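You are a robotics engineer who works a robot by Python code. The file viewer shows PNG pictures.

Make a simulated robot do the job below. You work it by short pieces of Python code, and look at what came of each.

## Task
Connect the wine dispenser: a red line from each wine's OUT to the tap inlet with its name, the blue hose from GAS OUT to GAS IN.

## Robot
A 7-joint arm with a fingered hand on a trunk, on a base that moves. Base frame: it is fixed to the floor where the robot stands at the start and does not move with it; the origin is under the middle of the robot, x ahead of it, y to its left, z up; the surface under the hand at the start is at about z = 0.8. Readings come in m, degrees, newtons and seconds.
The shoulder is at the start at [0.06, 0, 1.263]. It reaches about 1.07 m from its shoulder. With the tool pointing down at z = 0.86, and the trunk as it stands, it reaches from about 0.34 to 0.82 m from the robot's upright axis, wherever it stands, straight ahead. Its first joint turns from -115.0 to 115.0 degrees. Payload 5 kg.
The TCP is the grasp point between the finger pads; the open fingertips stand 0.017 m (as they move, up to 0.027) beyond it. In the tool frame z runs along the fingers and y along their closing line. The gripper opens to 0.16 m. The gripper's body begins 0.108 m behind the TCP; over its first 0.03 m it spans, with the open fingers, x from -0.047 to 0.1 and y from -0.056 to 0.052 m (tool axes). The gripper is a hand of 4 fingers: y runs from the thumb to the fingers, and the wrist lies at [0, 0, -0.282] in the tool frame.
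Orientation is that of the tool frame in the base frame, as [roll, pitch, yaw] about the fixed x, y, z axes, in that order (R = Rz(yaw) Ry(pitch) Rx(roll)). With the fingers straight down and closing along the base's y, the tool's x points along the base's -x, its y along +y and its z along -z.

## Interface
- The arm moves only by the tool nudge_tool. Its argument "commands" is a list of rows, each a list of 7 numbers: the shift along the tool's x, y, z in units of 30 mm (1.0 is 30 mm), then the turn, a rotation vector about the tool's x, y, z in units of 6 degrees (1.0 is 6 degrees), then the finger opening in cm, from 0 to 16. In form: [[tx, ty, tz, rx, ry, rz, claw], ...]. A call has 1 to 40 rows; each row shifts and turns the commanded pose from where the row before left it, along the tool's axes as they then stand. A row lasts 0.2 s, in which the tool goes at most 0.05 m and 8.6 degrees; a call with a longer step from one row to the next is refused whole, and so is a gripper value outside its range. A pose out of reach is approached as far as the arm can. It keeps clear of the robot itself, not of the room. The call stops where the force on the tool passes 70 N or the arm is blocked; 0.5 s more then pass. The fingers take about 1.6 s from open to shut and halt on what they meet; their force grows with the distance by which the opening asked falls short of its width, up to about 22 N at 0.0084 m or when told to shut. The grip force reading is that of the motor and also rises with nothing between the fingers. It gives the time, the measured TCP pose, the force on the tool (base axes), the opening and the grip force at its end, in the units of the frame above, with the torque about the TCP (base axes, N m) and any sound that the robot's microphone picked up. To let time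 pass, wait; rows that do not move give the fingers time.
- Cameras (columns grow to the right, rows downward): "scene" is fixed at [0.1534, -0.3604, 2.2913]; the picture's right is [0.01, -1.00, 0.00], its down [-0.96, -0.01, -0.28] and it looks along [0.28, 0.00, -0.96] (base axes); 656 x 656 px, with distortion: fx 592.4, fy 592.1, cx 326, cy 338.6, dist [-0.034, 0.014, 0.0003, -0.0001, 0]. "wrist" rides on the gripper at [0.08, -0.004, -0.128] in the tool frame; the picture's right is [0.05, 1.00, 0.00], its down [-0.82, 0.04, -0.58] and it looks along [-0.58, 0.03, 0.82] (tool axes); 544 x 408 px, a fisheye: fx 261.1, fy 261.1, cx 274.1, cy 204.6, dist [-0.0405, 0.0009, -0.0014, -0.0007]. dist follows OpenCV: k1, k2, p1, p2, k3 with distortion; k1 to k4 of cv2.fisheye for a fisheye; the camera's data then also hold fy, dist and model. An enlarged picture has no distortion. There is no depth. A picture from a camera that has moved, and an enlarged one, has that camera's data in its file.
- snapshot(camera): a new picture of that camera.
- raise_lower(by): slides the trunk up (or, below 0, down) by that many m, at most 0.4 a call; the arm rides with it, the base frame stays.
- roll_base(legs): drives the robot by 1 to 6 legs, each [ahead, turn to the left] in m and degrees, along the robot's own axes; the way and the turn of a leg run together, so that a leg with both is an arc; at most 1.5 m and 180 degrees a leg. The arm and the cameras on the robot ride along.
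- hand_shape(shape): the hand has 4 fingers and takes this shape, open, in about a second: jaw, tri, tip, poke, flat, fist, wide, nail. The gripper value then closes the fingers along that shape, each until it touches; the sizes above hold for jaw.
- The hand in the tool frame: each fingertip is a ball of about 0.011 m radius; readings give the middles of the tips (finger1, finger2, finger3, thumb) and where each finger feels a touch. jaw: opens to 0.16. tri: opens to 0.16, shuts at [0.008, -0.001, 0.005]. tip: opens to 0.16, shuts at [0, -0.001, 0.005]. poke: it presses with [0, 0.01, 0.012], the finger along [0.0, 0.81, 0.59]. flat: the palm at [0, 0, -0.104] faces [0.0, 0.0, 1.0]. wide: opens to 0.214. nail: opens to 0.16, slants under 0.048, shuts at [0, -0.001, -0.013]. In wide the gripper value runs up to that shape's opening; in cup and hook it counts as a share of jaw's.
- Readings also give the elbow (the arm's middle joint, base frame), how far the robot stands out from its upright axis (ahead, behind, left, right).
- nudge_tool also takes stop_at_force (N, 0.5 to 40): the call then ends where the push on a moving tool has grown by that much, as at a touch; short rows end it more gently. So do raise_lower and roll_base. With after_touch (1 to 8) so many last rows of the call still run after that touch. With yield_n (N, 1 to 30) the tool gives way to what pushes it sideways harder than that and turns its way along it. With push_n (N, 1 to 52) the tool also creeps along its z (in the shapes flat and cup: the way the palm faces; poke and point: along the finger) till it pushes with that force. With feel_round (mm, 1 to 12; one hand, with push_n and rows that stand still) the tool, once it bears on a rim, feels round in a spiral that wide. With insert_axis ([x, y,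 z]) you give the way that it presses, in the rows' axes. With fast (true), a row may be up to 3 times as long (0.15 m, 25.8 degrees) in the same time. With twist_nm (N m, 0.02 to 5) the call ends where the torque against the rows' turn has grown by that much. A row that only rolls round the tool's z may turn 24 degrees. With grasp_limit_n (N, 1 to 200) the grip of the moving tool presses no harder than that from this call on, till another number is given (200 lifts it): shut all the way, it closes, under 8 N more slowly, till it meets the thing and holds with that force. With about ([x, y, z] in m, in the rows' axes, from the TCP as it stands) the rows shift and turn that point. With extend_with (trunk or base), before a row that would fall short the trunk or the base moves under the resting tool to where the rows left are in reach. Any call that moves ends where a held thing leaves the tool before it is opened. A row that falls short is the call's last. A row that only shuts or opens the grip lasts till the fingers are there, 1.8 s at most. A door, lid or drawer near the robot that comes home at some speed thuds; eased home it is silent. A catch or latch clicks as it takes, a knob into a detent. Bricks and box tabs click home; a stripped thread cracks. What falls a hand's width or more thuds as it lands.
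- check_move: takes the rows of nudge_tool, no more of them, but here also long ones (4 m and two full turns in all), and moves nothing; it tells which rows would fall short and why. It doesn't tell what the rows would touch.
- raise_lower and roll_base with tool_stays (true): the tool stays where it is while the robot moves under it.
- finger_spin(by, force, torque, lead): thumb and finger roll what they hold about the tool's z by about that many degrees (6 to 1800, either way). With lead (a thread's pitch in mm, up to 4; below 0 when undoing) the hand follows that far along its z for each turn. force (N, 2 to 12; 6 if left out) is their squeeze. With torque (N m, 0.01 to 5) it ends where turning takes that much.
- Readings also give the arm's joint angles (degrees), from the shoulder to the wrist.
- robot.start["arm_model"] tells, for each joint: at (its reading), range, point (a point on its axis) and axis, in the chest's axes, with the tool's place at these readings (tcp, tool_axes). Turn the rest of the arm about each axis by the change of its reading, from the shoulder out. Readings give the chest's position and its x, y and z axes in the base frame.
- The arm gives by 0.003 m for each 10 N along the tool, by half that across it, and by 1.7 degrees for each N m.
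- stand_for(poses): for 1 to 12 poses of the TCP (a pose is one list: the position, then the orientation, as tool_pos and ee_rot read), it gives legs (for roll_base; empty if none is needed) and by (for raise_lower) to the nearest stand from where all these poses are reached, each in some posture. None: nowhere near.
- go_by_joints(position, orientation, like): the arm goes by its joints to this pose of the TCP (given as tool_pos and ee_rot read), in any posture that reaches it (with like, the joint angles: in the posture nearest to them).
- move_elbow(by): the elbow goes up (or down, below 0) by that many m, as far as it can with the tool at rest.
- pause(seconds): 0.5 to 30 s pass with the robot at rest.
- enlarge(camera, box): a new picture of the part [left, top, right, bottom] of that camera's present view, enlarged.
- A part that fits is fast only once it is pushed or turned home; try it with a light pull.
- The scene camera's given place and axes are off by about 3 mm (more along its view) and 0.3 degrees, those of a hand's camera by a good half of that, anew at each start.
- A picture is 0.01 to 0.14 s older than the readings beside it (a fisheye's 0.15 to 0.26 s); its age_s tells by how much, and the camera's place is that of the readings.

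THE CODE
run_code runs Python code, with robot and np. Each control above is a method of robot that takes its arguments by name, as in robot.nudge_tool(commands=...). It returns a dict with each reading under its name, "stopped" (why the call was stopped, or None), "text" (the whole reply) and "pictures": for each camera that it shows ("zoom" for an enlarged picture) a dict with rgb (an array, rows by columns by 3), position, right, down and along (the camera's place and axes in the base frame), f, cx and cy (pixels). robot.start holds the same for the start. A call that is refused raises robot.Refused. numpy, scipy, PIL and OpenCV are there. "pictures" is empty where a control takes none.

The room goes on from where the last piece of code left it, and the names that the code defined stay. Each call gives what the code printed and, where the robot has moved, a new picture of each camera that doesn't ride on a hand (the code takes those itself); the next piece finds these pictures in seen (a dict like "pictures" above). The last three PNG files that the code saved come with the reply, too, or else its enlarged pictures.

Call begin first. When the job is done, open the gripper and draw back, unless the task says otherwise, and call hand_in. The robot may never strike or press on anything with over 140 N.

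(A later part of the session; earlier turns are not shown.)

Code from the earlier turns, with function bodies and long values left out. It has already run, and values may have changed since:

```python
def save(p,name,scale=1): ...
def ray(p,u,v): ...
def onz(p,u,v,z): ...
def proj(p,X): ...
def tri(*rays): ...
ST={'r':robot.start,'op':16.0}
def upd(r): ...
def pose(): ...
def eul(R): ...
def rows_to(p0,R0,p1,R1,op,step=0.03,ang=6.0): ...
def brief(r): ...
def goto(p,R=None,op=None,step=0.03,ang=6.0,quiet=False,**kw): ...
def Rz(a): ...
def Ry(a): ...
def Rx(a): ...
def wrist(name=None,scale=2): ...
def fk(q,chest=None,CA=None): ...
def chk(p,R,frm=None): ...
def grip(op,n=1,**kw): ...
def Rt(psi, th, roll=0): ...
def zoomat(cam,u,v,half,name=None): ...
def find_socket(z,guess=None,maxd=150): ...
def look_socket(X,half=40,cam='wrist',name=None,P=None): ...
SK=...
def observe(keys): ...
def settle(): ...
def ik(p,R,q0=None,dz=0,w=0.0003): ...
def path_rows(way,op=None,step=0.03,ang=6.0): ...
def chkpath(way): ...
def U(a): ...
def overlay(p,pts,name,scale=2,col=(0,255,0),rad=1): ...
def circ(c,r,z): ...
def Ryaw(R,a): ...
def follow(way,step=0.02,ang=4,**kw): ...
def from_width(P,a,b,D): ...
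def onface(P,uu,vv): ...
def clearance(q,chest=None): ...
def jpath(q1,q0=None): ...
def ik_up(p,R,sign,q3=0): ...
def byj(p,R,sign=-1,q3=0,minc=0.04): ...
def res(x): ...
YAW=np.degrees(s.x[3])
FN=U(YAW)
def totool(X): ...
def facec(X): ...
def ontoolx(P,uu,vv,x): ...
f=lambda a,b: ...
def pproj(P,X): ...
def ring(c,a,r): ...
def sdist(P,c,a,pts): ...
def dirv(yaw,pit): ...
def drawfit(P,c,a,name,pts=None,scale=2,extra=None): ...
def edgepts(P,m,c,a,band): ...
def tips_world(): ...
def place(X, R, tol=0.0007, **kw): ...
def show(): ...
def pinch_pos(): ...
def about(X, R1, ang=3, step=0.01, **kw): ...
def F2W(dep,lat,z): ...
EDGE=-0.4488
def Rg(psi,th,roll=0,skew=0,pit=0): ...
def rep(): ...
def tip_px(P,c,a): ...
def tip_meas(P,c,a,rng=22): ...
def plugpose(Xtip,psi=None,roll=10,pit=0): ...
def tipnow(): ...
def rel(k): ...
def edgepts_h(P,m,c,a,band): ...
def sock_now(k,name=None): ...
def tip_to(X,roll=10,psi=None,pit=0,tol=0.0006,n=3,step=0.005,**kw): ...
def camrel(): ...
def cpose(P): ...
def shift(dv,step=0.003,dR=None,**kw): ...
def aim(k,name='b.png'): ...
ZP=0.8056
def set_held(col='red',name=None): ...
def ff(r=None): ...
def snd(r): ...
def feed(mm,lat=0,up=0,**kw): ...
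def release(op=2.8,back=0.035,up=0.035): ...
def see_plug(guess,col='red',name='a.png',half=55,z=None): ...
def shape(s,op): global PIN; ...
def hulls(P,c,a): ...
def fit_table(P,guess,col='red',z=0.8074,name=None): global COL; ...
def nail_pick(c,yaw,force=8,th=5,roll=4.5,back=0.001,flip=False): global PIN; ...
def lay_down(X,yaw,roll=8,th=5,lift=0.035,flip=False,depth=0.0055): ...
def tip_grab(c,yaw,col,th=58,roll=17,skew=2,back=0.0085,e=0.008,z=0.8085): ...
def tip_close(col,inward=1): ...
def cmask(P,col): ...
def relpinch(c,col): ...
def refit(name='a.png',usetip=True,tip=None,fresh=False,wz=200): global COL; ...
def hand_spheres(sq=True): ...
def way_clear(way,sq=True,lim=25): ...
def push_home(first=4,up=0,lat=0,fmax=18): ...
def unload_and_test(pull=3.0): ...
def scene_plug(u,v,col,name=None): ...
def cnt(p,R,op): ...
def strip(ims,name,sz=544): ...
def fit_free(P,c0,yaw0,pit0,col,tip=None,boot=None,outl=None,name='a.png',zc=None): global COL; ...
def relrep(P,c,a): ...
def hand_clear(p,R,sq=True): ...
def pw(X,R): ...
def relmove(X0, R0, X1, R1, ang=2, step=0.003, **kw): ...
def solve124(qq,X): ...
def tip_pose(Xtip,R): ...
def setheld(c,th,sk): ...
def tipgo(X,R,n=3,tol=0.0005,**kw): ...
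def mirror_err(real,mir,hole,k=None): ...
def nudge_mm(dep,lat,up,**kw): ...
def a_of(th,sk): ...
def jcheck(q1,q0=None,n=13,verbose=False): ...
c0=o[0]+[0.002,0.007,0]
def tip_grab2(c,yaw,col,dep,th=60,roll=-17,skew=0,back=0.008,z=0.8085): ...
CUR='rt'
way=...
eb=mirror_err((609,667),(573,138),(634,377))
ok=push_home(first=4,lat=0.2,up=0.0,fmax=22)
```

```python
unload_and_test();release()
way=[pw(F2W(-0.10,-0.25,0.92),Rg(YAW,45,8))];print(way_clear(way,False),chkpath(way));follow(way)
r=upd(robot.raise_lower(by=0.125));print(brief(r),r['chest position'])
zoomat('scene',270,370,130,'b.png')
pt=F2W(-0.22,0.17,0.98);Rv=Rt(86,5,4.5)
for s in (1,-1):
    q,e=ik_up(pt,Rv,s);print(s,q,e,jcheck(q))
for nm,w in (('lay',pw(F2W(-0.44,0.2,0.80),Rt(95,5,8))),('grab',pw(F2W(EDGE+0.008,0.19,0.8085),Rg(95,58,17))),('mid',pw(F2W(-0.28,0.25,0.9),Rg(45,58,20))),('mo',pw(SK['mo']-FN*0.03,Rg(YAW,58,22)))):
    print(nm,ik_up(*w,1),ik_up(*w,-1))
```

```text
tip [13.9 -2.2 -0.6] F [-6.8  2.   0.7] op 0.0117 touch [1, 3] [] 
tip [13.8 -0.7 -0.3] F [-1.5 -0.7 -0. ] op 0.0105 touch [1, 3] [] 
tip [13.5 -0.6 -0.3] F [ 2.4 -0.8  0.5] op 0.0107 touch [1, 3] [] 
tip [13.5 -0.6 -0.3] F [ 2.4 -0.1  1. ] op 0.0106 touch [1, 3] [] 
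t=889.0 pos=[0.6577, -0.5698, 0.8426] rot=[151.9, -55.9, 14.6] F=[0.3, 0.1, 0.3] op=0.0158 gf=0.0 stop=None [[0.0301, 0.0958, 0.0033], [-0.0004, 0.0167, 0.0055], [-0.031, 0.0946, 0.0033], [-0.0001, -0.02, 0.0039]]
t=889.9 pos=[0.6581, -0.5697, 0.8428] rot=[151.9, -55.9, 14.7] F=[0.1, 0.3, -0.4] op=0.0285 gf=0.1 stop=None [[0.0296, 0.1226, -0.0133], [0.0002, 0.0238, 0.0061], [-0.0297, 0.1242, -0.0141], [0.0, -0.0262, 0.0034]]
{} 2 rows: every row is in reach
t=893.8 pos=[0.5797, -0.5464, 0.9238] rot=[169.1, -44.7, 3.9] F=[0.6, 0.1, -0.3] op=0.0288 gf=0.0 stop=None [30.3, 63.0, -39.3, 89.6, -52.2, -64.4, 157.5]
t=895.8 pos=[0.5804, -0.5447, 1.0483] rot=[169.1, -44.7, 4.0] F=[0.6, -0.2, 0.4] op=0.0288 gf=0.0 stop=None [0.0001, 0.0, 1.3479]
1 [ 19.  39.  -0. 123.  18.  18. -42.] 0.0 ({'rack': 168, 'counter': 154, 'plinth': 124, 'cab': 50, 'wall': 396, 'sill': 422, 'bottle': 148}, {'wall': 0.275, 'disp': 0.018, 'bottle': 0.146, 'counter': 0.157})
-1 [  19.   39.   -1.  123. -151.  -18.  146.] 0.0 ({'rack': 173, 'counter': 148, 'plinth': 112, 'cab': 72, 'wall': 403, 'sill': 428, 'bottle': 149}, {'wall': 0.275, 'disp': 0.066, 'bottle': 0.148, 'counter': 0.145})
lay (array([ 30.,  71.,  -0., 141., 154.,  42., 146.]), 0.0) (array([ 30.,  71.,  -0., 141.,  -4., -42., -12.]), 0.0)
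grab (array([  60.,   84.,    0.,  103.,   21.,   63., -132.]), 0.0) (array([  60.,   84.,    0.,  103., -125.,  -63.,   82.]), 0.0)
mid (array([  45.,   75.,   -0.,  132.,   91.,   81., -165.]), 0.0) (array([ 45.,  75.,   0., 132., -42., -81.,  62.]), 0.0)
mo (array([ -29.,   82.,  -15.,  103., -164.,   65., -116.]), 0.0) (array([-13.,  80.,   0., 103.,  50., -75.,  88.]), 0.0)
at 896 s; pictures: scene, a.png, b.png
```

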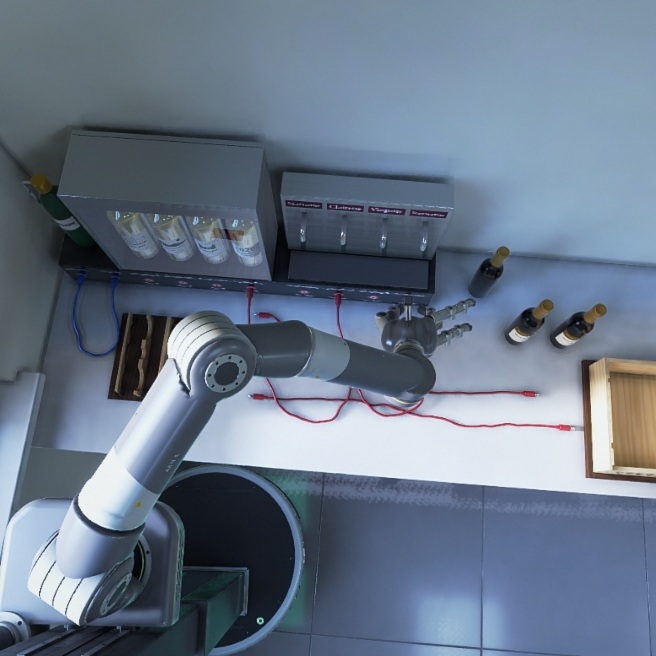

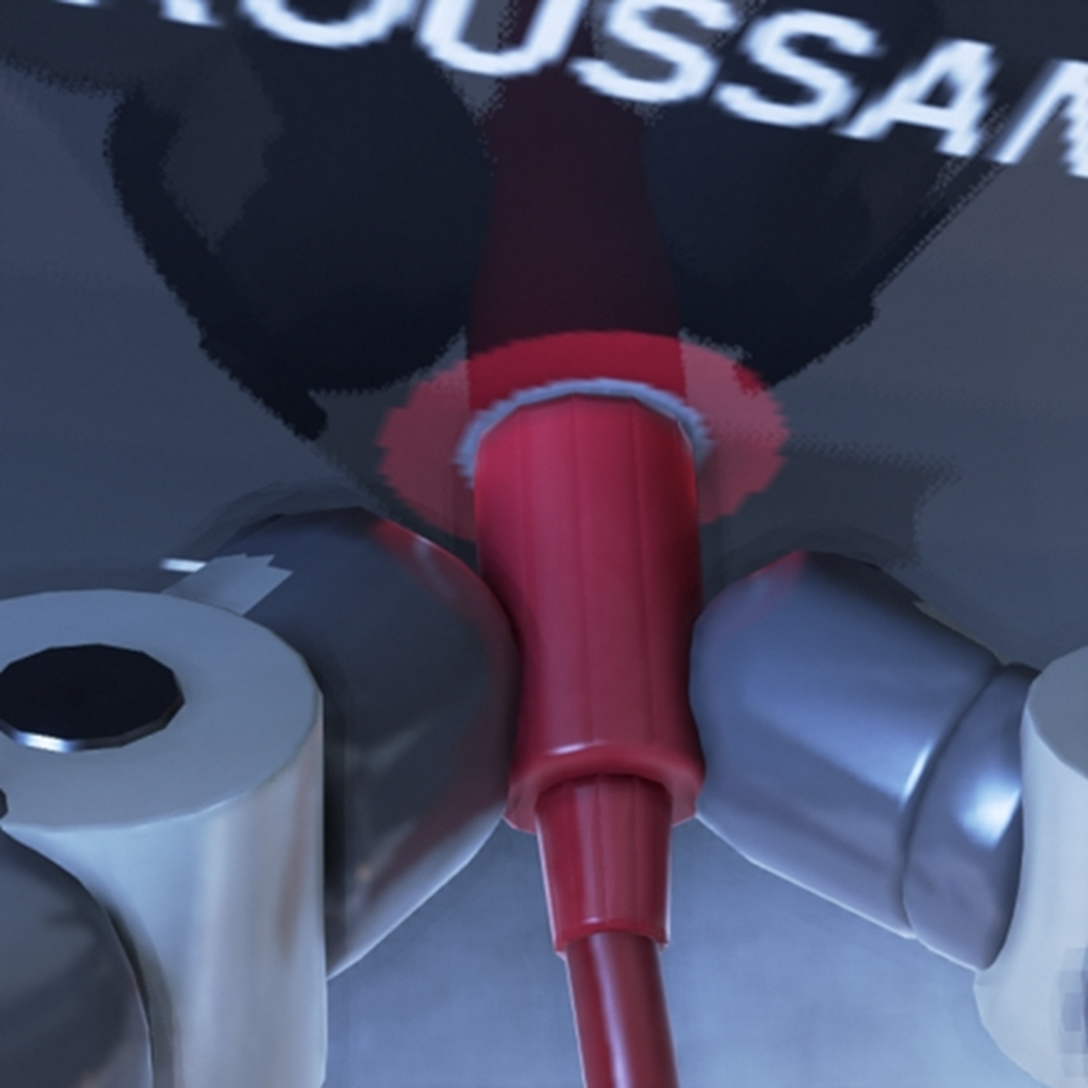

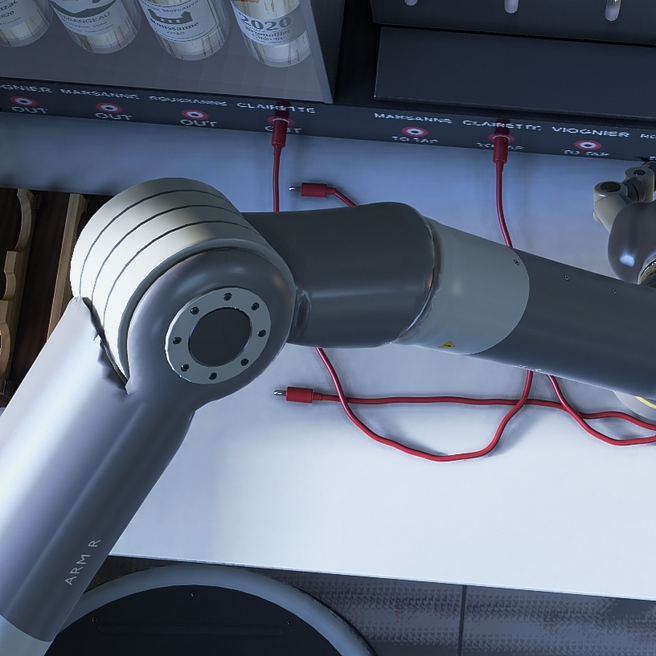

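```python
p,R=pose();goto([0.53,-0.50,1.03],Rg(YAW,25,4),step=0.03)
pt=F2W(-0.25,0.17,0.98)
q,e=ik_up(pt,Rv,1);print(q,jcheck(q))
byj(pt,Rv,sign=1)
shape('nail',2.6)
c0=np.array([0.5015,-0.105,ZP])
way=[pw([c0[0],c0[1],0.85],Rt(85.5,3,5.5))];print(way_clear(way,False),chkpath(way));follow(way,step=0.025);settle()
c,yaw,e=see_plug(c0,'red','a.png');wrist('w.png');
```

```text
t=897.3 pos=[0.5383, -0.5081, 1.0347] rot=[174.7, -28.0, -1.2] F=[-0.2, 0.0, -0.1] op=0.0288 gf=0.1 stop=None
[ 20.  38.   0. 128.  25.  14. -48.] ({'rack': 167, 'counter': 156, 'plinth': 139, 'cab': 70, 'wall': 396, 'sill': 420, 'bottle': 175}, {'wall': 0.276, 'disp': 0.028, 'bottle': 0.174, 'counter': 0.157})
[ 20.  38.   0. 128.  25.  14. -48.] 0.0 {'wall': 0.276, 'disp': 0.028, 'bottle': 0.174, 'counter': 0.157}
Traceback (most recent call last):
  File "code161", line 4, in <module>
    byj(pt,Rv,sign=1)
    ~~~^^^^^^^^^^^^^^
  File "code24", line 4, in byj
    assert e<0.002 and min(c.values())>minc
           ^^^^^^^^^^^^^^^^^^^^^^^^^^^^^^^^
AssertionError
at 897 s; pictures: scene
```

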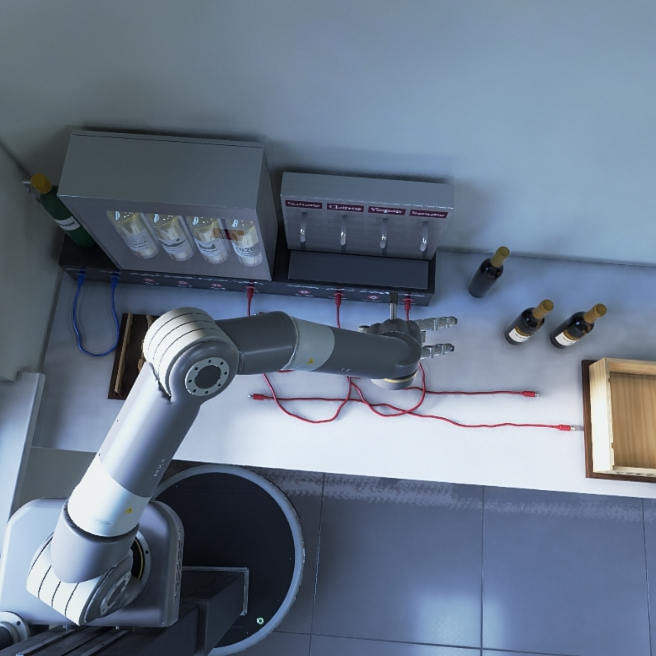

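```python
print(ST['r']['joint angles'],chk([0.42,-0.42,1.0],Rt(20,8,0)))
goto([0.42,-0.42,1.0],Rt(20,8,0),step=0.03);print(ST['r']['joint angles'])
q,e=ik_up(pt,Rv,1);print(q,jcheck(q))
byj(pt,Rv,sign=1)
shape('nail',2.6)
c0=np.array([0.5015,-0.105,ZP])
way=[pw([c0[0],c0[1],0.85],Rt(85.5,3,5.5))];print(way_clear(way,False),chkpath(way));follow(way,step=0.025);settle()
c,yaw,e=see_plug(c0,'red','a.png');wrist('w.png');
```

```text
[28.8, 56.3, -35.6, 92.7, -83.0, -50.4, 172.3] every row is in reach
fingertips at the last pose, as now bent (base frame): [[0.487, -0.527, 1.018], [0.428, -0.442, 0.993], [0.431, -0.545, 1.007], [0.41, -0.394, 0.995]]
t=899.0 pos=[0.4181, -0.4209, 0.9982] rot=[180.0, -8.1, 19.9] F=[0.0, 0.1, 0.4] op=0.0288 gf=0.0 stop=None
[20.3, 55.8, -43.3, 103.6, -100.6, -55.7, 164.5]
[ 20.  38.   0. 128.  25.  14. -48.] ({'rack': 166, 'counter': 153, 'plinth': 139, 'cab': 81, 'wall': 396, 'sill': 420, 'bottle': 253}, {'wall': 0.276, 'disp': 0.041, 'bottle': 0.252, 'counter': 0.155})
[ 20.  38.   0. 128.  25.  14. -48.] 0.0 {'wall': 0.276, 'disp': 0.041, 'bottle': 0.252, 'counter': 0.155}
t=905.2 pos=[0.4629, -0.1164, 0.9805] rot=[175.3, -5.0, 86.3] F=[0.2, 0.1, -1.0] op=0.0288 gf=0.0 stop=None [21.9, 37.8, 1.8, 128.1, 21.2, 14.0, -44.2]
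{'counter': (18, 17)} 3 rows: every row is in reach
t=910.7 pos=[0.504, -0.1053, 0.8378] rot=[174.7, -2.9, 86.0] F=[0.1, -0.2, -0.5] op=0.0264 gf=0.1 stop=None [19.9, 61.0, 4.3, 113.8, 25.0, 1.0, -39.3]
plug [ 0.5014 -0.1081  0.8056] 86.0 0.5 face [-0.2108  0.1807  0.8056]
at 911 s; pictures: scene, a.png, w.png
```

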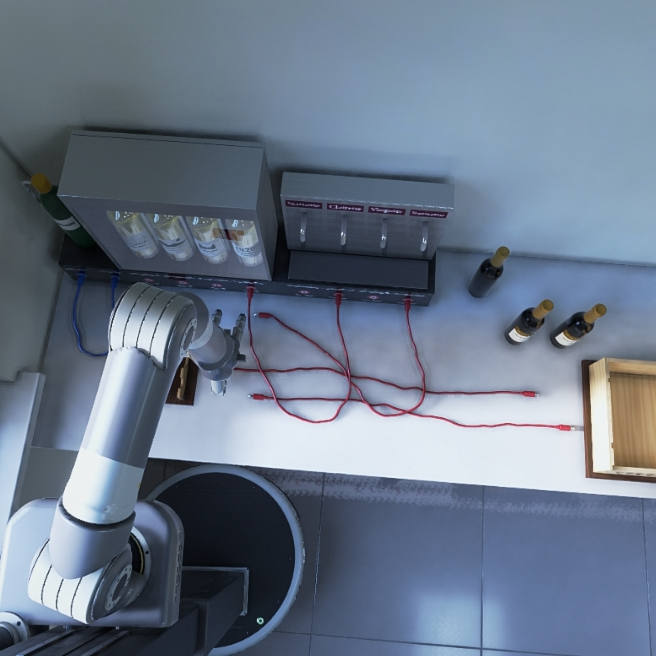

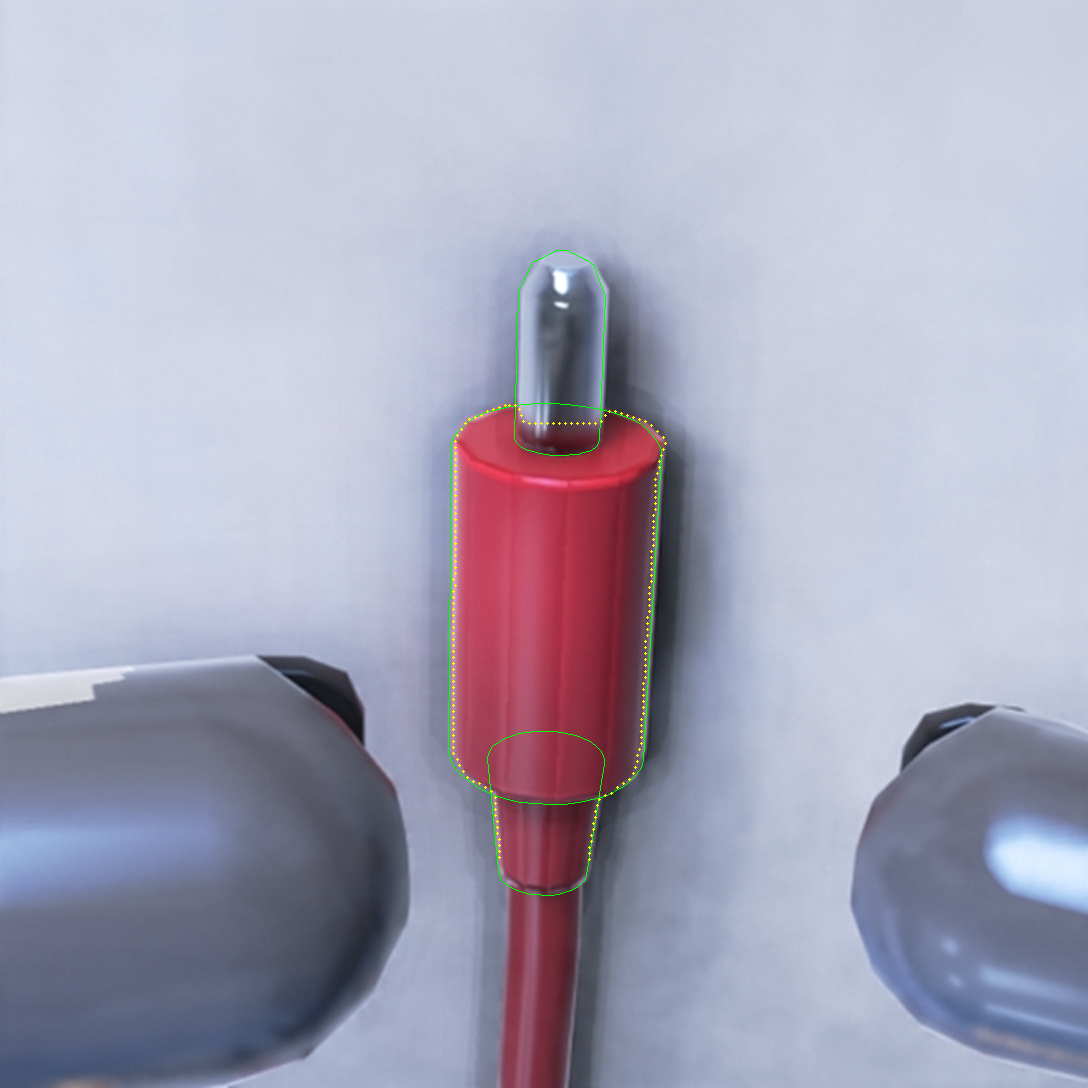

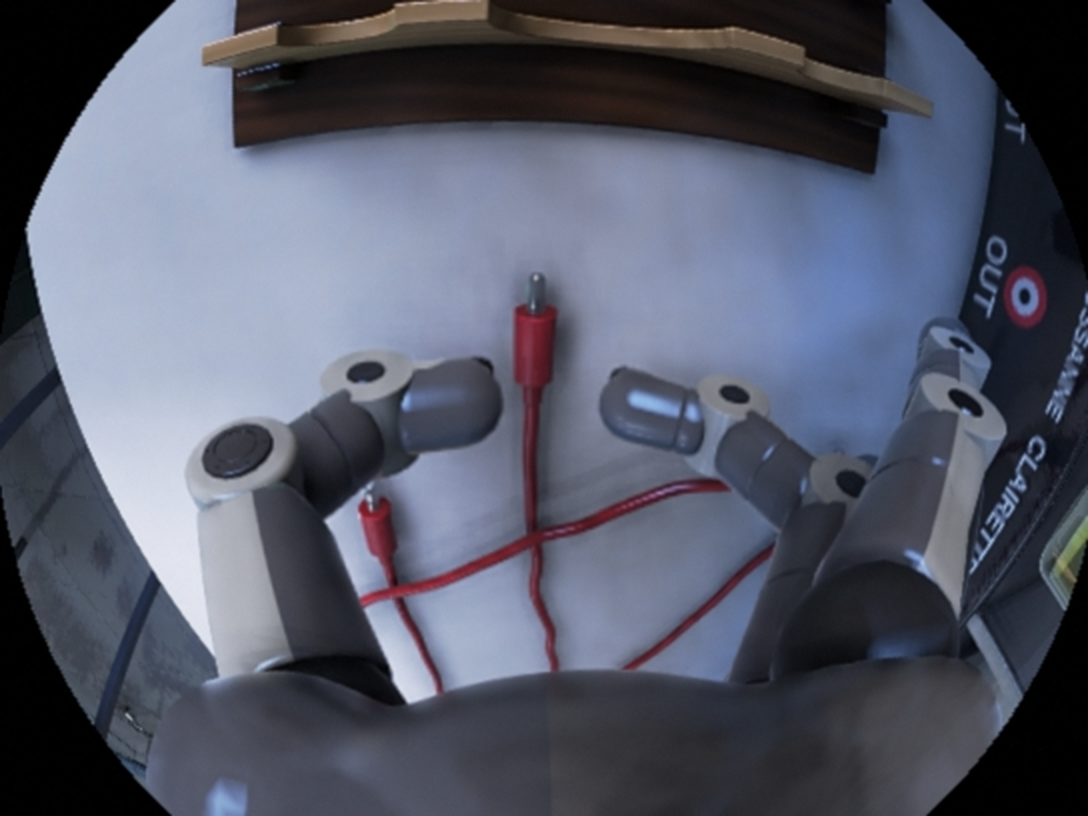

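```python
ok=nail_pick(c,yaw,force=15,th=3,roll=6);print(ok)
way=[pw(F2W(-0.30,0.16,0.84),Rt(115,5,8)),pw(F2W(-0.40,0.12,0.84),Rt(125,5,8)),pw(F2W(-0.455,0.125,0.84),Rt(108,5,8)),pw(F2W(-0.445,0.205,0.835),Rt(96,5,8))]
print(way_clear(way),chkpath(way))
if ok:
    follow(way,step=0.012,ang=5);settle();show();wrist('w.png')
```

```text
pinch [ 0.5016 -0.1094  0.8173] err [ 0.2 -0.3  0.3] t=913.9 pos=[0.5049, -0.1089, 0.8046] rot=[174.2, -3.0, 86.5] F=[0.7, 0.0, -0.3] op=0.0264 gf=0.0 stop=None
  tips [[0.6063, -0.0865, 0.8111], [0.5174, -0.1114, 0.814], [0.6059, -0.1465, 0.8103], [0.4847, -0.1098, 0.8117]] 
  touch [None, [0.0001, 0.0047, -0.0097], [-0.0303, 0.1022, 0.0097], [0.0, -0.0104, -0.0098]] F [0.23, -0.09, 2.9] T [-0.03, -0.05, 0.01] op 0.0086 gf 4.7
  tips [[0.6023, -0.0842, 0.8248], [0.5153, -0.1103, 0.8304], [0.5984, -0.1451, 0.8209], [0.4855, -0.1084, 0.8288]] 
  touch [None, [0.0004, 0.0043, -0.0091], None, [0.0001, -0.0089, -0.0105]] F [-0.01, -0.08, -0.37] T [-0.02, 0.03, 0.0] op 0.0057 gf 15.1
True
{'counter': (-2, 17)} 9 rows: every row is in reach
t=926.7 pos=[0.2729, -0.0663, 0.8217] rot=[172.3, -5.0, 96.6] F=[1.0, -0.2, 0.1] op=0.0056 gf=15.2 stop=None [48.8, 70.6, 13.7, 143.3, 17.2, -40.3, -45.9]
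  tips [[0.3634, -0.0271, 0.8325], [0.2828, -0.0666, 0.8359], [0.3702, -0.0853, 0.8284], [0.2533, -0.07, 0.8336]] 
  touch [None, [0.0005, 0.0055, -0.0087], None, [0.0003, -0.0091, -0.0088]] F [0.22, -0.2, -0.27] T [0.01, 0.03, 0.0] op 0.0056 gf 14.6
at 927 s; pictures: scene, w.png
```

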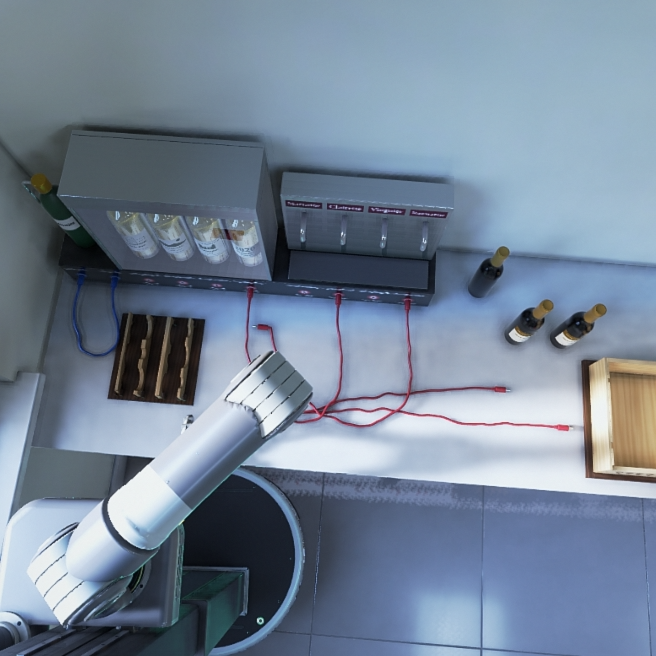

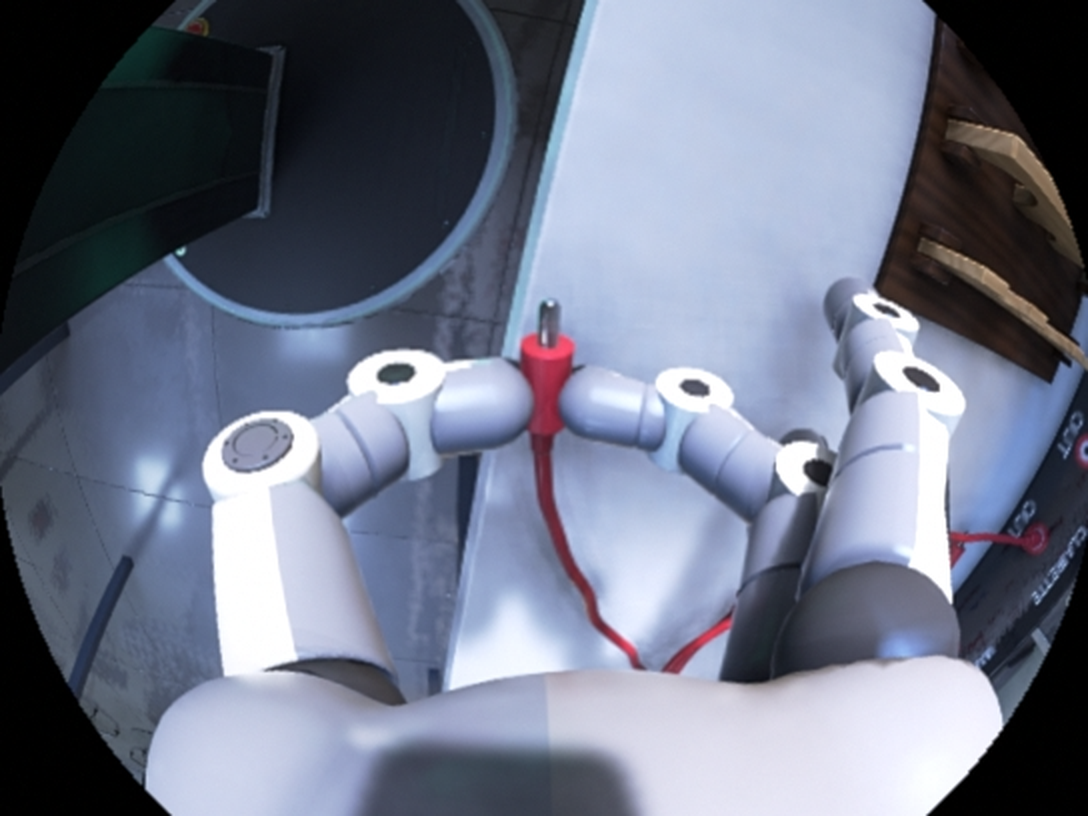

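```python
X=F2W(EDGE+0.011,0.20,0.8074)
lay_down(X,102,roll=10,th=4);settle()
c,yaw,e=see_plug(X,'red','a.png')
```

```text
t=928.0 pos=[0.2793, -0.0721, 0.8123] rot=[169.7, -4.1, 102.7] F=[0.4, 0.2, -0.4] op=0.0056 gf=15.4 stop=None [49.5, 72.2, 12.4, 141.8, 12.3, -41.3, -48.9]
pinch [ 0.2764 -0.0748  0.816 ] err [ 1.  -0.5 -0.8] t=929.8 pos=[0.2803, -0.073, 0.8036] rot=[170.1, -4.1, 102.6] F=[-0.4, 0.2, -0.2] op=0.0056 gf=14.9 stop=None
  tips [[0.3656, -0.0256, 0.8146], [0.2892, -0.0729, 0.8154], [0.3783, -0.0829, 0.8113], [0.2602, -0.0791, 0.812]] 
  touch [None, [0.0011, 0.0049, -0.0079], None, [-0.0005, -0.009, -0.0087]] F [0.0, 1.1, 2.3] T [0.0, 0.03, -0.01] op 0.0057 gf 14.6
plug [ 0.2753 -0.0707  0.8056] 108.8 0.6 face [-0.4389  0.2029  0.8056]
at 935 s; pictures: scene, a.png
```

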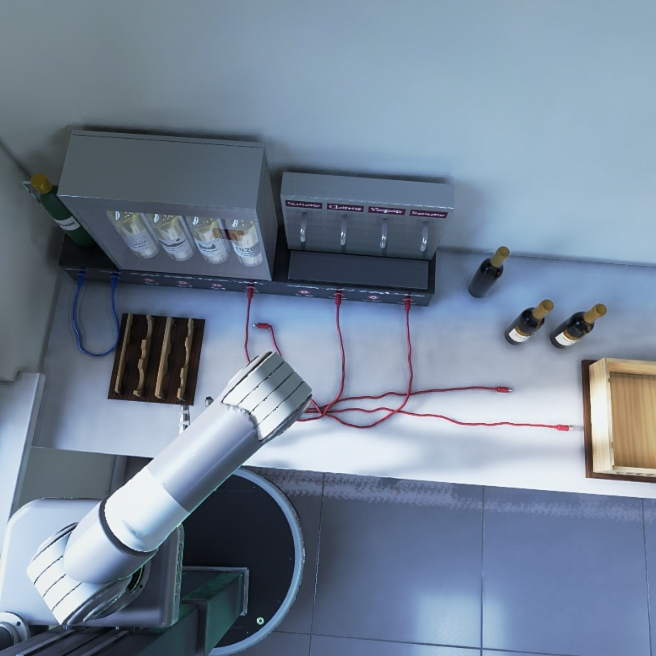

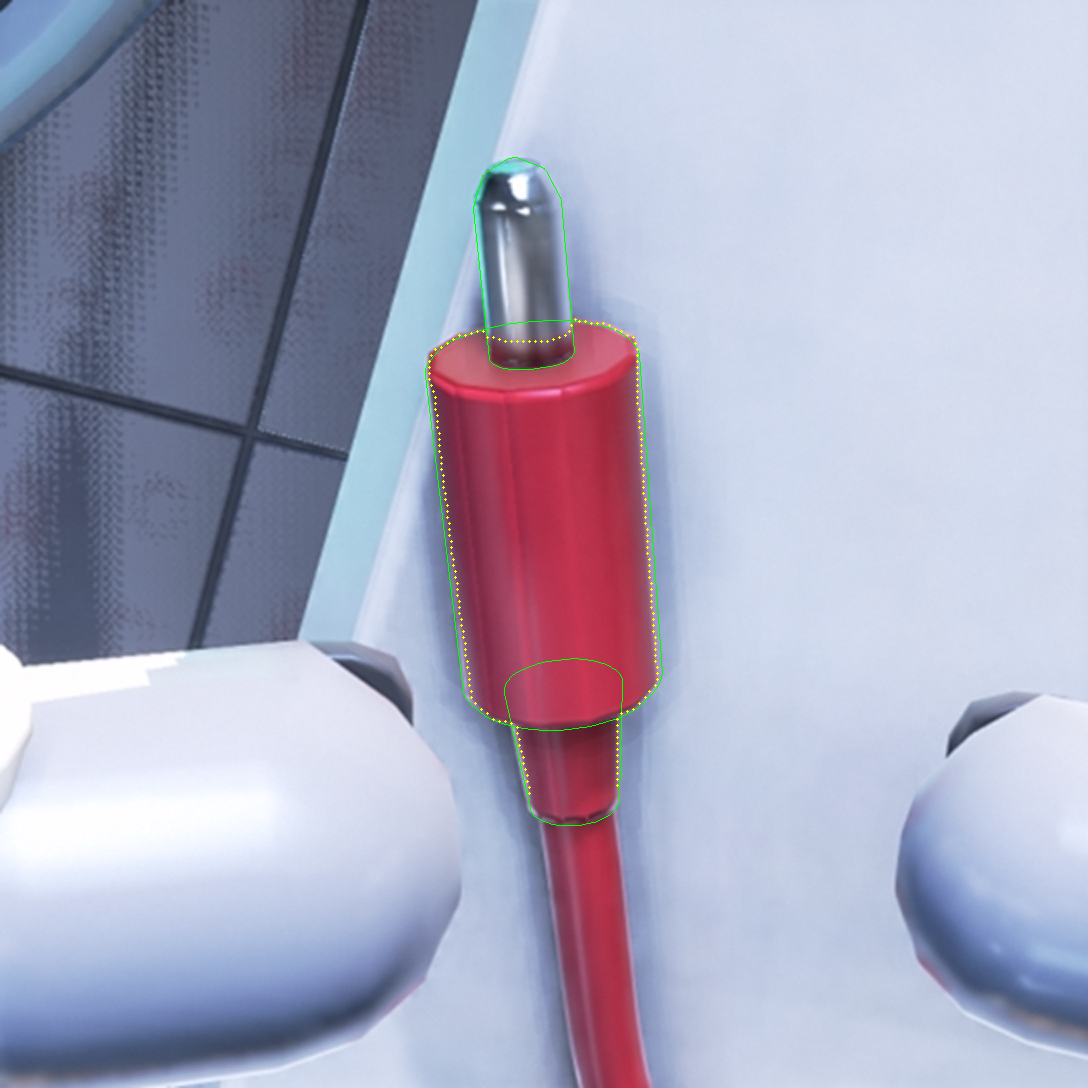

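```python
p,R=pose();r=goto(p+[0.03,-0.03,0.02],R,step=0.02)
shape('tip',3.8)
fc=facec(c);Xh=F2W(-0.4445,fc[1]-0.008,0.85);Rq=Rg(yaw,58,17,4)
way=[pw(Xh+[0.02,-0.02,0.01],Rg(yaw,30,12,4)),pw(Xh,Rq)];print(way_clear(way,False),chkpath(way))
r=follow(way,step=0.015,ang=5);settle();print(r['elbow'])
c,yaw,e=see_plug(c,'red','b.png')
w=pw(F2W(-0.4445,fc[1]-0.008,0.8085),Rg(yaw,60,17,4));print(cnt(*w,1.2),hand_clear(*w,False))
```

```text
t=935.6 pos=[0.3105, -0.1019, 0.8555] rot=[170.3, -4.2, 102.6] F=[-0.6, -0.1, -0.4] op=0.0255 gf=0.0 stop=None
{} 6 rows: every row is in reach
t=942.4 pos=[0.2712, -0.0828, 0.8557] rot=[149.3, -55.1, 130.6] F=[-0.2, 0.1, 0.2] op=0.0384 gf=0.1 stop=None [81.2, 84.6, 24.5, 105.0, -24.5, 60.6, -96.3]
[0.1357, -0.3827, 1.3528]
plug [ 0.2745 -0.0681  0.8056] 108.2 0.7 face [-0.4399  0.2055  0.8056]
[18.  3.  5. 12. 23.] {'rack': (68, 0), 'counter': (3, 14), 'plinth': (304, 7), 'cab': (304, 7), 'wall': (420, 0), 'sill': (383, 0), 'bottle': (521, 24)}
at 943 s; pictures: scene, b.png
```

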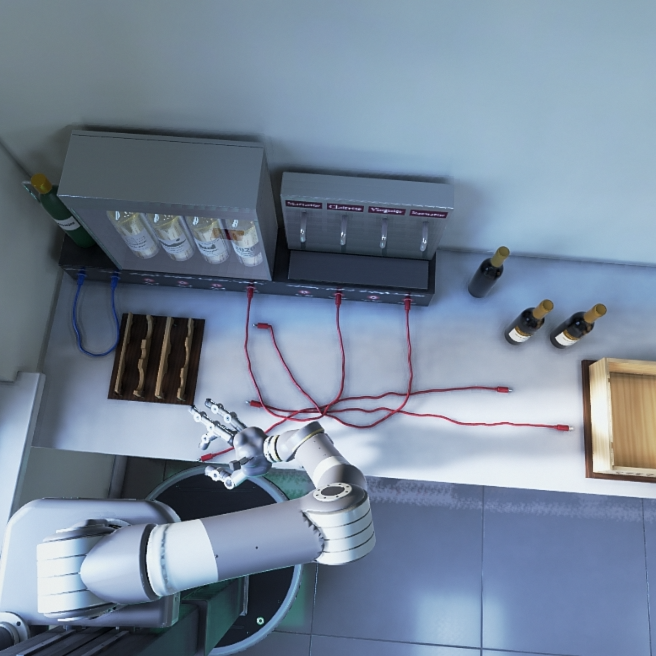

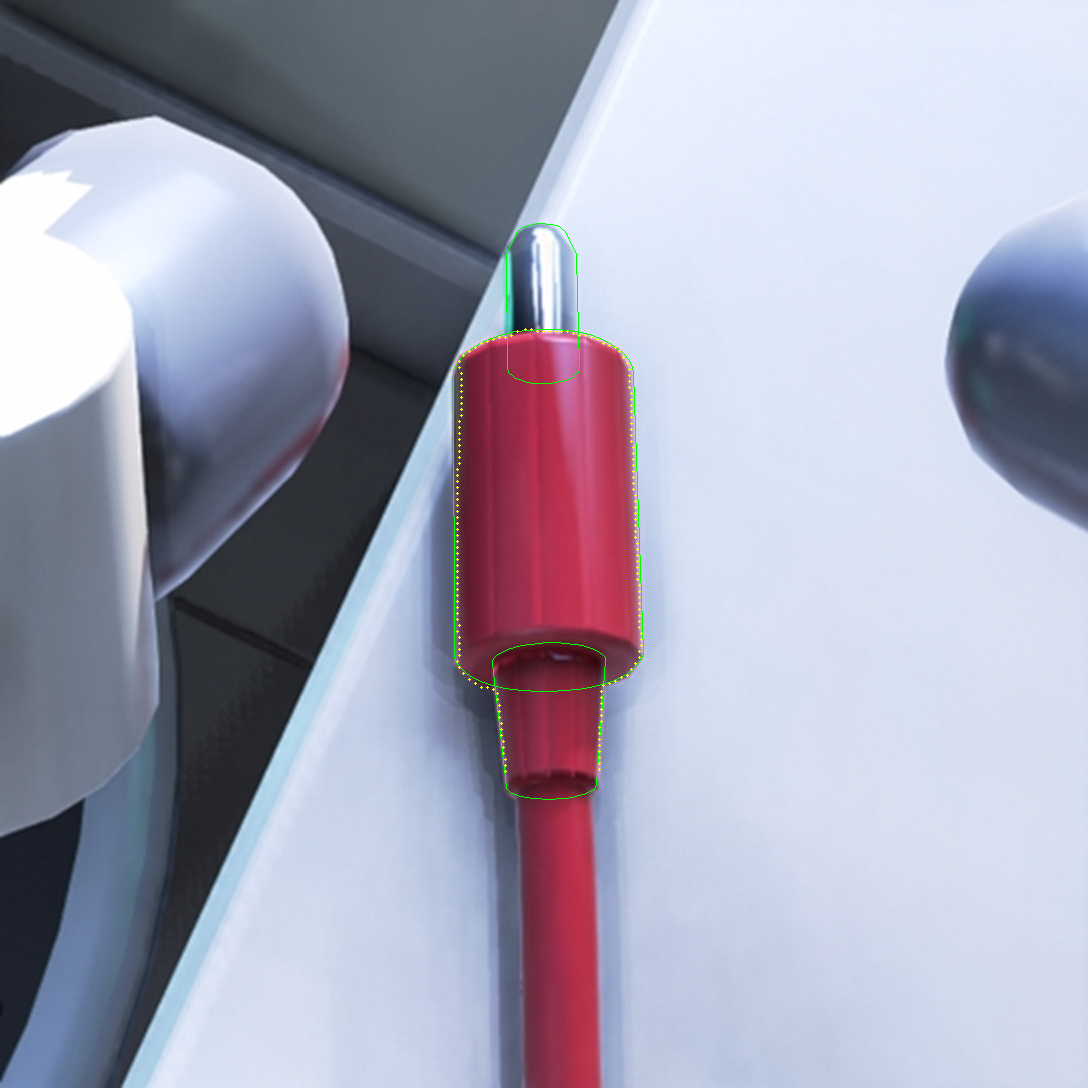

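```python
p,R=pose();ph=F2W(-0.40,0.16,0.98)
print(chk(ph,R));goto(ph,R,step=0.03);print(ST['r']['joint angles'])
for q3 in (0,15):
    q,e=ik_up(ph,R,-1,q3);print(q,e,jcheck(q,verbose=(q3==0)))
```

```text
every row is in reach
fingertips at the last pose, as now bent (base frame): [[0.415, -0.084, 1.046], [0.338, -0.104, 0.985], [0.439, -0.112, 0.999], [0.282, -0.12, 0.968]]
t=944.3 pos=[0.3105, -0.117, 0.9807] rot=[149.8, -55.0, 130.2] F=[-0.4, 0.2, 0.1] op=0.0384 gf=0.1 stop=None
[82.3, 68.4, 31.5, 111.2, -22.1, 71.1, -95.3]
[ 0.31 -0.12  0.98] [-0.07  0.86 -0.5 ]
[ 0.29 -0.16  0.92] [-0.14  0.69 -0.71]
[ 0.29 -0.22  0.87] [-0.15  0.49 -0.86]
[ 0.3  -0.27  0.84] [-0.09  0.3  -0.95]
[ 0.34 -0.31  0.83] [ 0.03  0.14 -0.99]
[ 0.38 -0.34  0.83] [ 0.17  0.06 -0.98]
[ 0.42 -0.34  0.84] [ 0.32  0.06 -0.95]
[ 0.45 -0.31  0.85] [ 0.44  0.14 -0.89]
[ 0.47 -0.27  0.87] [ 0.49  0.28 -0.82]
[ 0.46 -0.22  0.9 ] [ 0.47  0.46 -0.75]
[ 0.43 -0.17  0.92] [ 0.36  0.64 -0.67]
[ 0.38 -0.14  0.95] [ 0.17  0.79 -0.59]
[ 0.31 -0.12  0.98] [-0.07  0.87 -0.49]
[  53.   61.   -0.  111. -127.  -80.   98.] 0.0 ({'rack': 162, 'counter': 7, 'plinth': 132, 'cab': 129, 'wall': 448, 'sill': 441, 'bottle': 431}, {'wall': 0.275, 'disp': 0.119, 'bottle': 0.43, 'counter': 0.007})
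[  67.   63.   15.  111. -143.  -73.  108.] 0.0 ({'rack': 165, 'counter': 18, 'plinth': 126, 'cab': 118, 'wall': 448, 'sill': 439, 'bottle': 419}, {'wall': 0.275, 'disp': 0.107, 'bottle': 0.418, 'counter': 0.018})
at 944 s; pictures: scene
```

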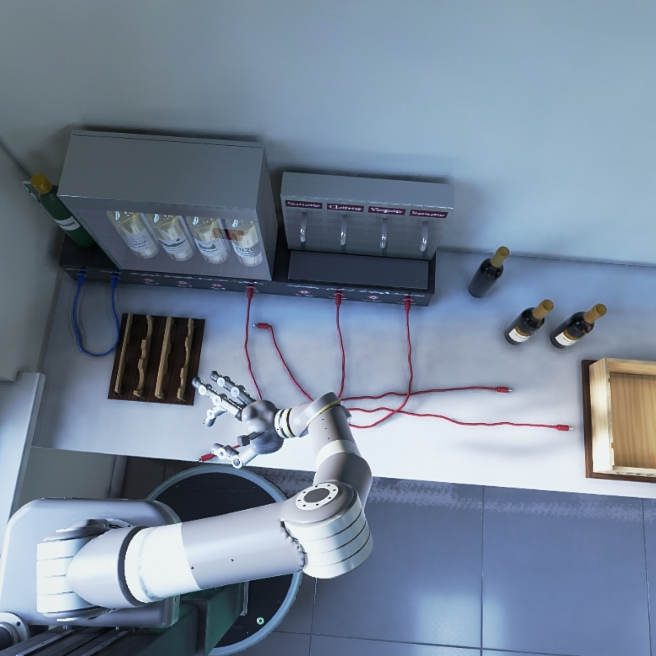

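```python
ph=F2W(-0.40,0.13,1.07)
print(chk(ph,R));goto(ph,R,step=0.03);print(ST['r']['joint angles'])
q,e=ik_up(ph,R,-1,0);print(q,e,jcheck(q))
byj(ph,R,sign=-1,q3=0,minc=0.05)
way=[pw(Xh+[0,0,0.05],Rq),pw(Xh,Rq)];print(way_clear(way,False),chkpath(way));r=follow(way,step=0.025);settle()
c,yaw,e=see_plug(c,'red','b.png')
```

```text
every row is in reach
fingertips at the last pose, as now bent (base frame): [[0.413, -0.114, 1.135], [0.337, -0.133, 1.074], [0.438, -0.142, 1.088], [0.281, -0.15, 1.057]]
t=945.5 pos=[0.3102, -0.1462, 1.0705] rot=[149.3, -55.0, 130.6] F=[0.0, -0.1, 0.3] op=0.0384 gf=0.1 stop=None
[86.8, 57.7, 36.4, 113.3, -23.0, 82.5, -97.9]
[  55.   49.   -0.  113. -127.  -90.  106.] 0.0 ({'rack': 245, 'counter': 95, 'plinth': 163, 'cab': 117, 'wall': 480, 'sill': 502, 'bottle': 357}, {'wall': 0.276, 'disp': 0.094, 'bottle': 0.356, 'counter': 0.093})
[  55.   49.   -0.  113. -127.  -90.  106.] 0.0 {'wall': 0.276, 'disp': 0.094, 'bottle': 0.356, 'counter': 0.093}
t=952.0 pos=[0.3106, -0.1458, 1.0706] rot=[149.5, -55.0, 130.3] F=[-0.3, 0.3, 0.3] op=0.0384 gf=0.1 stop=None [52.6, 49.3, -3.1, 113.3, -124.4, -91.7, 104.8]
{} 5 rows: every row is in reach
t=954.5 pos=[0.2695, -0.082, 0.8525] rot=[148.9, -55.5, 131.0] F=[-0.9, -0.1, -0.7] op=0.0384 gf=0.1 stop=None [51.6, 79.1, -3.1, 104.8, -125.2, -69.9, 84.4]
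plug [ 0.2738 -0.0678  0.8056] 108.2 0.6 face [-0.4406  0.2058  0.8056]
at 955 s; pictures: scene, b.png
```

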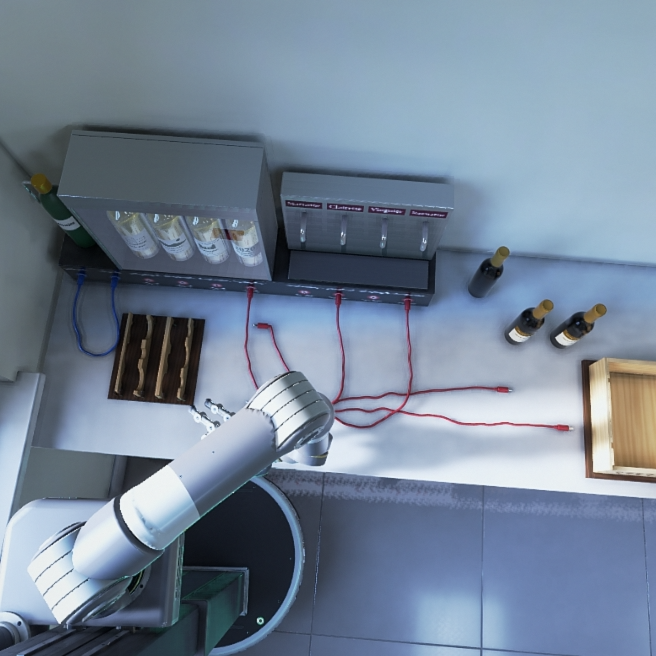

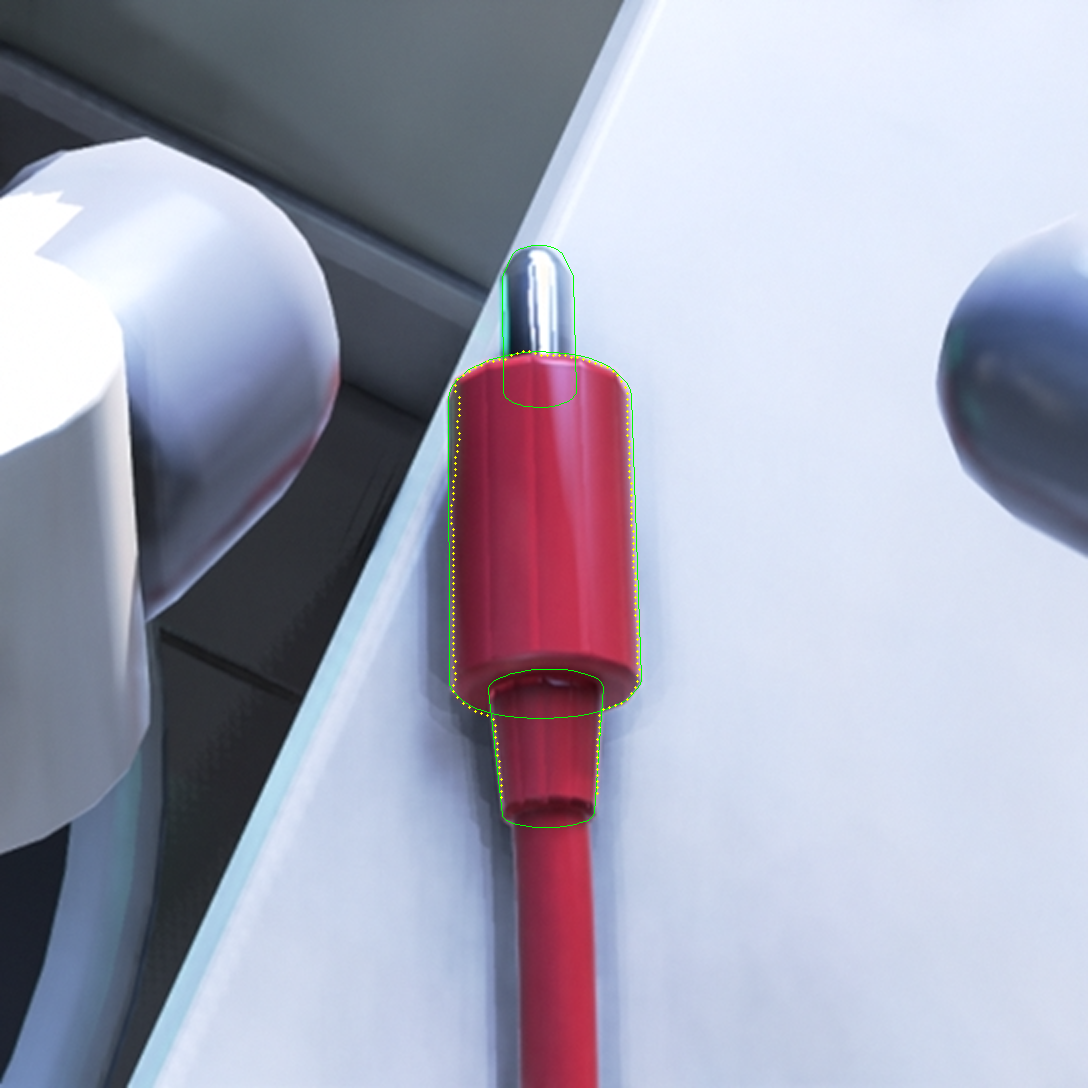

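```python
for k in ('mo','vo','ro'):
  for th in (52,56,60):
    print(k,th,[ (ro,[hand_clear(*pw(SK[k]-FN*d,Rg(YAW,th,ro,4)))['rack'] for d in (0.040,0.0215)]) for ro in (10,14,18,22,26)])
tip_grab2(c,yaw,'red',-0.4445,th=55,roll=17,skew=4,back=0.0085)
grip(2.3,3);o=relpinch(c,'red')
```

```text
mo 52 [(10, [(6, 19), (13, 19)]), (14, [(3, 19), (10, 19)]), (18, [(-1, 19), (7, 19)]), (22, [(-6, 19), (5, 19)]), (26, [(-10, 19), (3, 19)])]
mo 56 [(10, [(3, 19), (9, 19)]), (14, [(-1, 19), (6, 19)]), (18, [(-4, 19), (3, 19)]), (22, [(-9, 19), (1, 19)]), (26, [(-13, 19), (0, 19)])]
mo 60 [(10, [(0, 19), (5, 19)]), (14, [(-4, 19), (2, 19)]), (18, [(-8, 19), (0, 19)]), (22, [(-12, 19), (-2, 19)]), (26, [(-16, 19), (-3, 19)])]
vo 52 [(10, [(-8, 8), (1, 8)]), (14, [(-2, 8), (4, 8)]), (18, [(-1, 19), (7, 19)]), (22, [(-5, 19), (5, 19)]), (26, [(-9, 19), (3, 19)])]
vo 56 [(10, [(-11, 8), (1, 8)]), (14, [(-5, 8), (3, 8)]), (18, [(-4, 19), (3, 19)]), (22, [(-9, 19), (1, 19)]), (26, [(-13, 19), (0, 19)])]
vo 60 [(10, [(-13, 8), (-3, 9)]), (14, [(-8, 8), (1, 9)]), (18, [(-8, 19), (0, 19)]), (22, [(-12, 19), (-2, 19)]), (26, [(-16, 19), (-3, 19)])]
ro 52 [(10, [(7, 19), (13, 19)]), (14, [(3, 19), (10, 19)]), (18, [(-1, 19), (7, 19)]), (22, [(-6, 19), (5, 19)]), (26, [(-10, 19), (3, 19)])]
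ro 56 [(10, [(4, 19), (9, 19)]), (14, [(0, 19), (6, 19)]), (18, [(-4, 19), (3, 19)]), (22, [(-8, 19), (1, 19)]), (26, [(-12, 19), (0, 19)])]
ro 60 [(10, [(1, 19), (6, 19)]), (14, [(-3, 19), (3, 19)]), (18, [(-7, 19), (0, 19)]), (22, [(-11, 19), (-2, 19)]), (26, [(-13, 19), (-2, 19)])]
pinch [ 0.2692 -0.0796  0.8222] err [ 0.  -1.4 -0.3] t=956.1 pos=[0.2713, -0.0834, 0.8255] rot=[151.2, -52.5, 127.6] F=[0.9, -0.3, -0.6] op=0.0384 gf=0.1 stop=None
pinch [ 0.2677 -0.0772  0.8087] err [-1.5  1.   0.2] t=958.5 pos=[0.2698, -0.081, 0.812] rot=[151.1, -52.5, 127.5] F=[0.0, 0.1, -0.5] op=0.0384 gf=0.1 stop=None
  tips [[0.3717, -0.0481, 0.8781], [0.2965, -0.0692, 0.8167], [0.3971, -0.08, 0.8327], [0.2396, -0.0848, 0.8012]] 
  touch None F [-0.24, 0.14, -0.29] T [-0.01, 0.0, -0.01] op 0.0384 gf 0.0
t=960.7 pos=[0.27, -0.081, 0.812] rot=[151.2, -52.6, 127.5] F=[-0.1, 0.2, 0.3] op=0.023 gf=0.1 stop=None [[0.0297, 0.1226, -0.0133], [-0.0002, 0.0215, 0.0062], [-0.0301, 0.1254, -0.0147], [-0.0003, -0.0243, 0.0035]]
plug rel pinch (along, lateral, up) mm [ 6.3 -6.4 -2.9] yaw 111.6
at 961 s; pictures: scene, a.png
```

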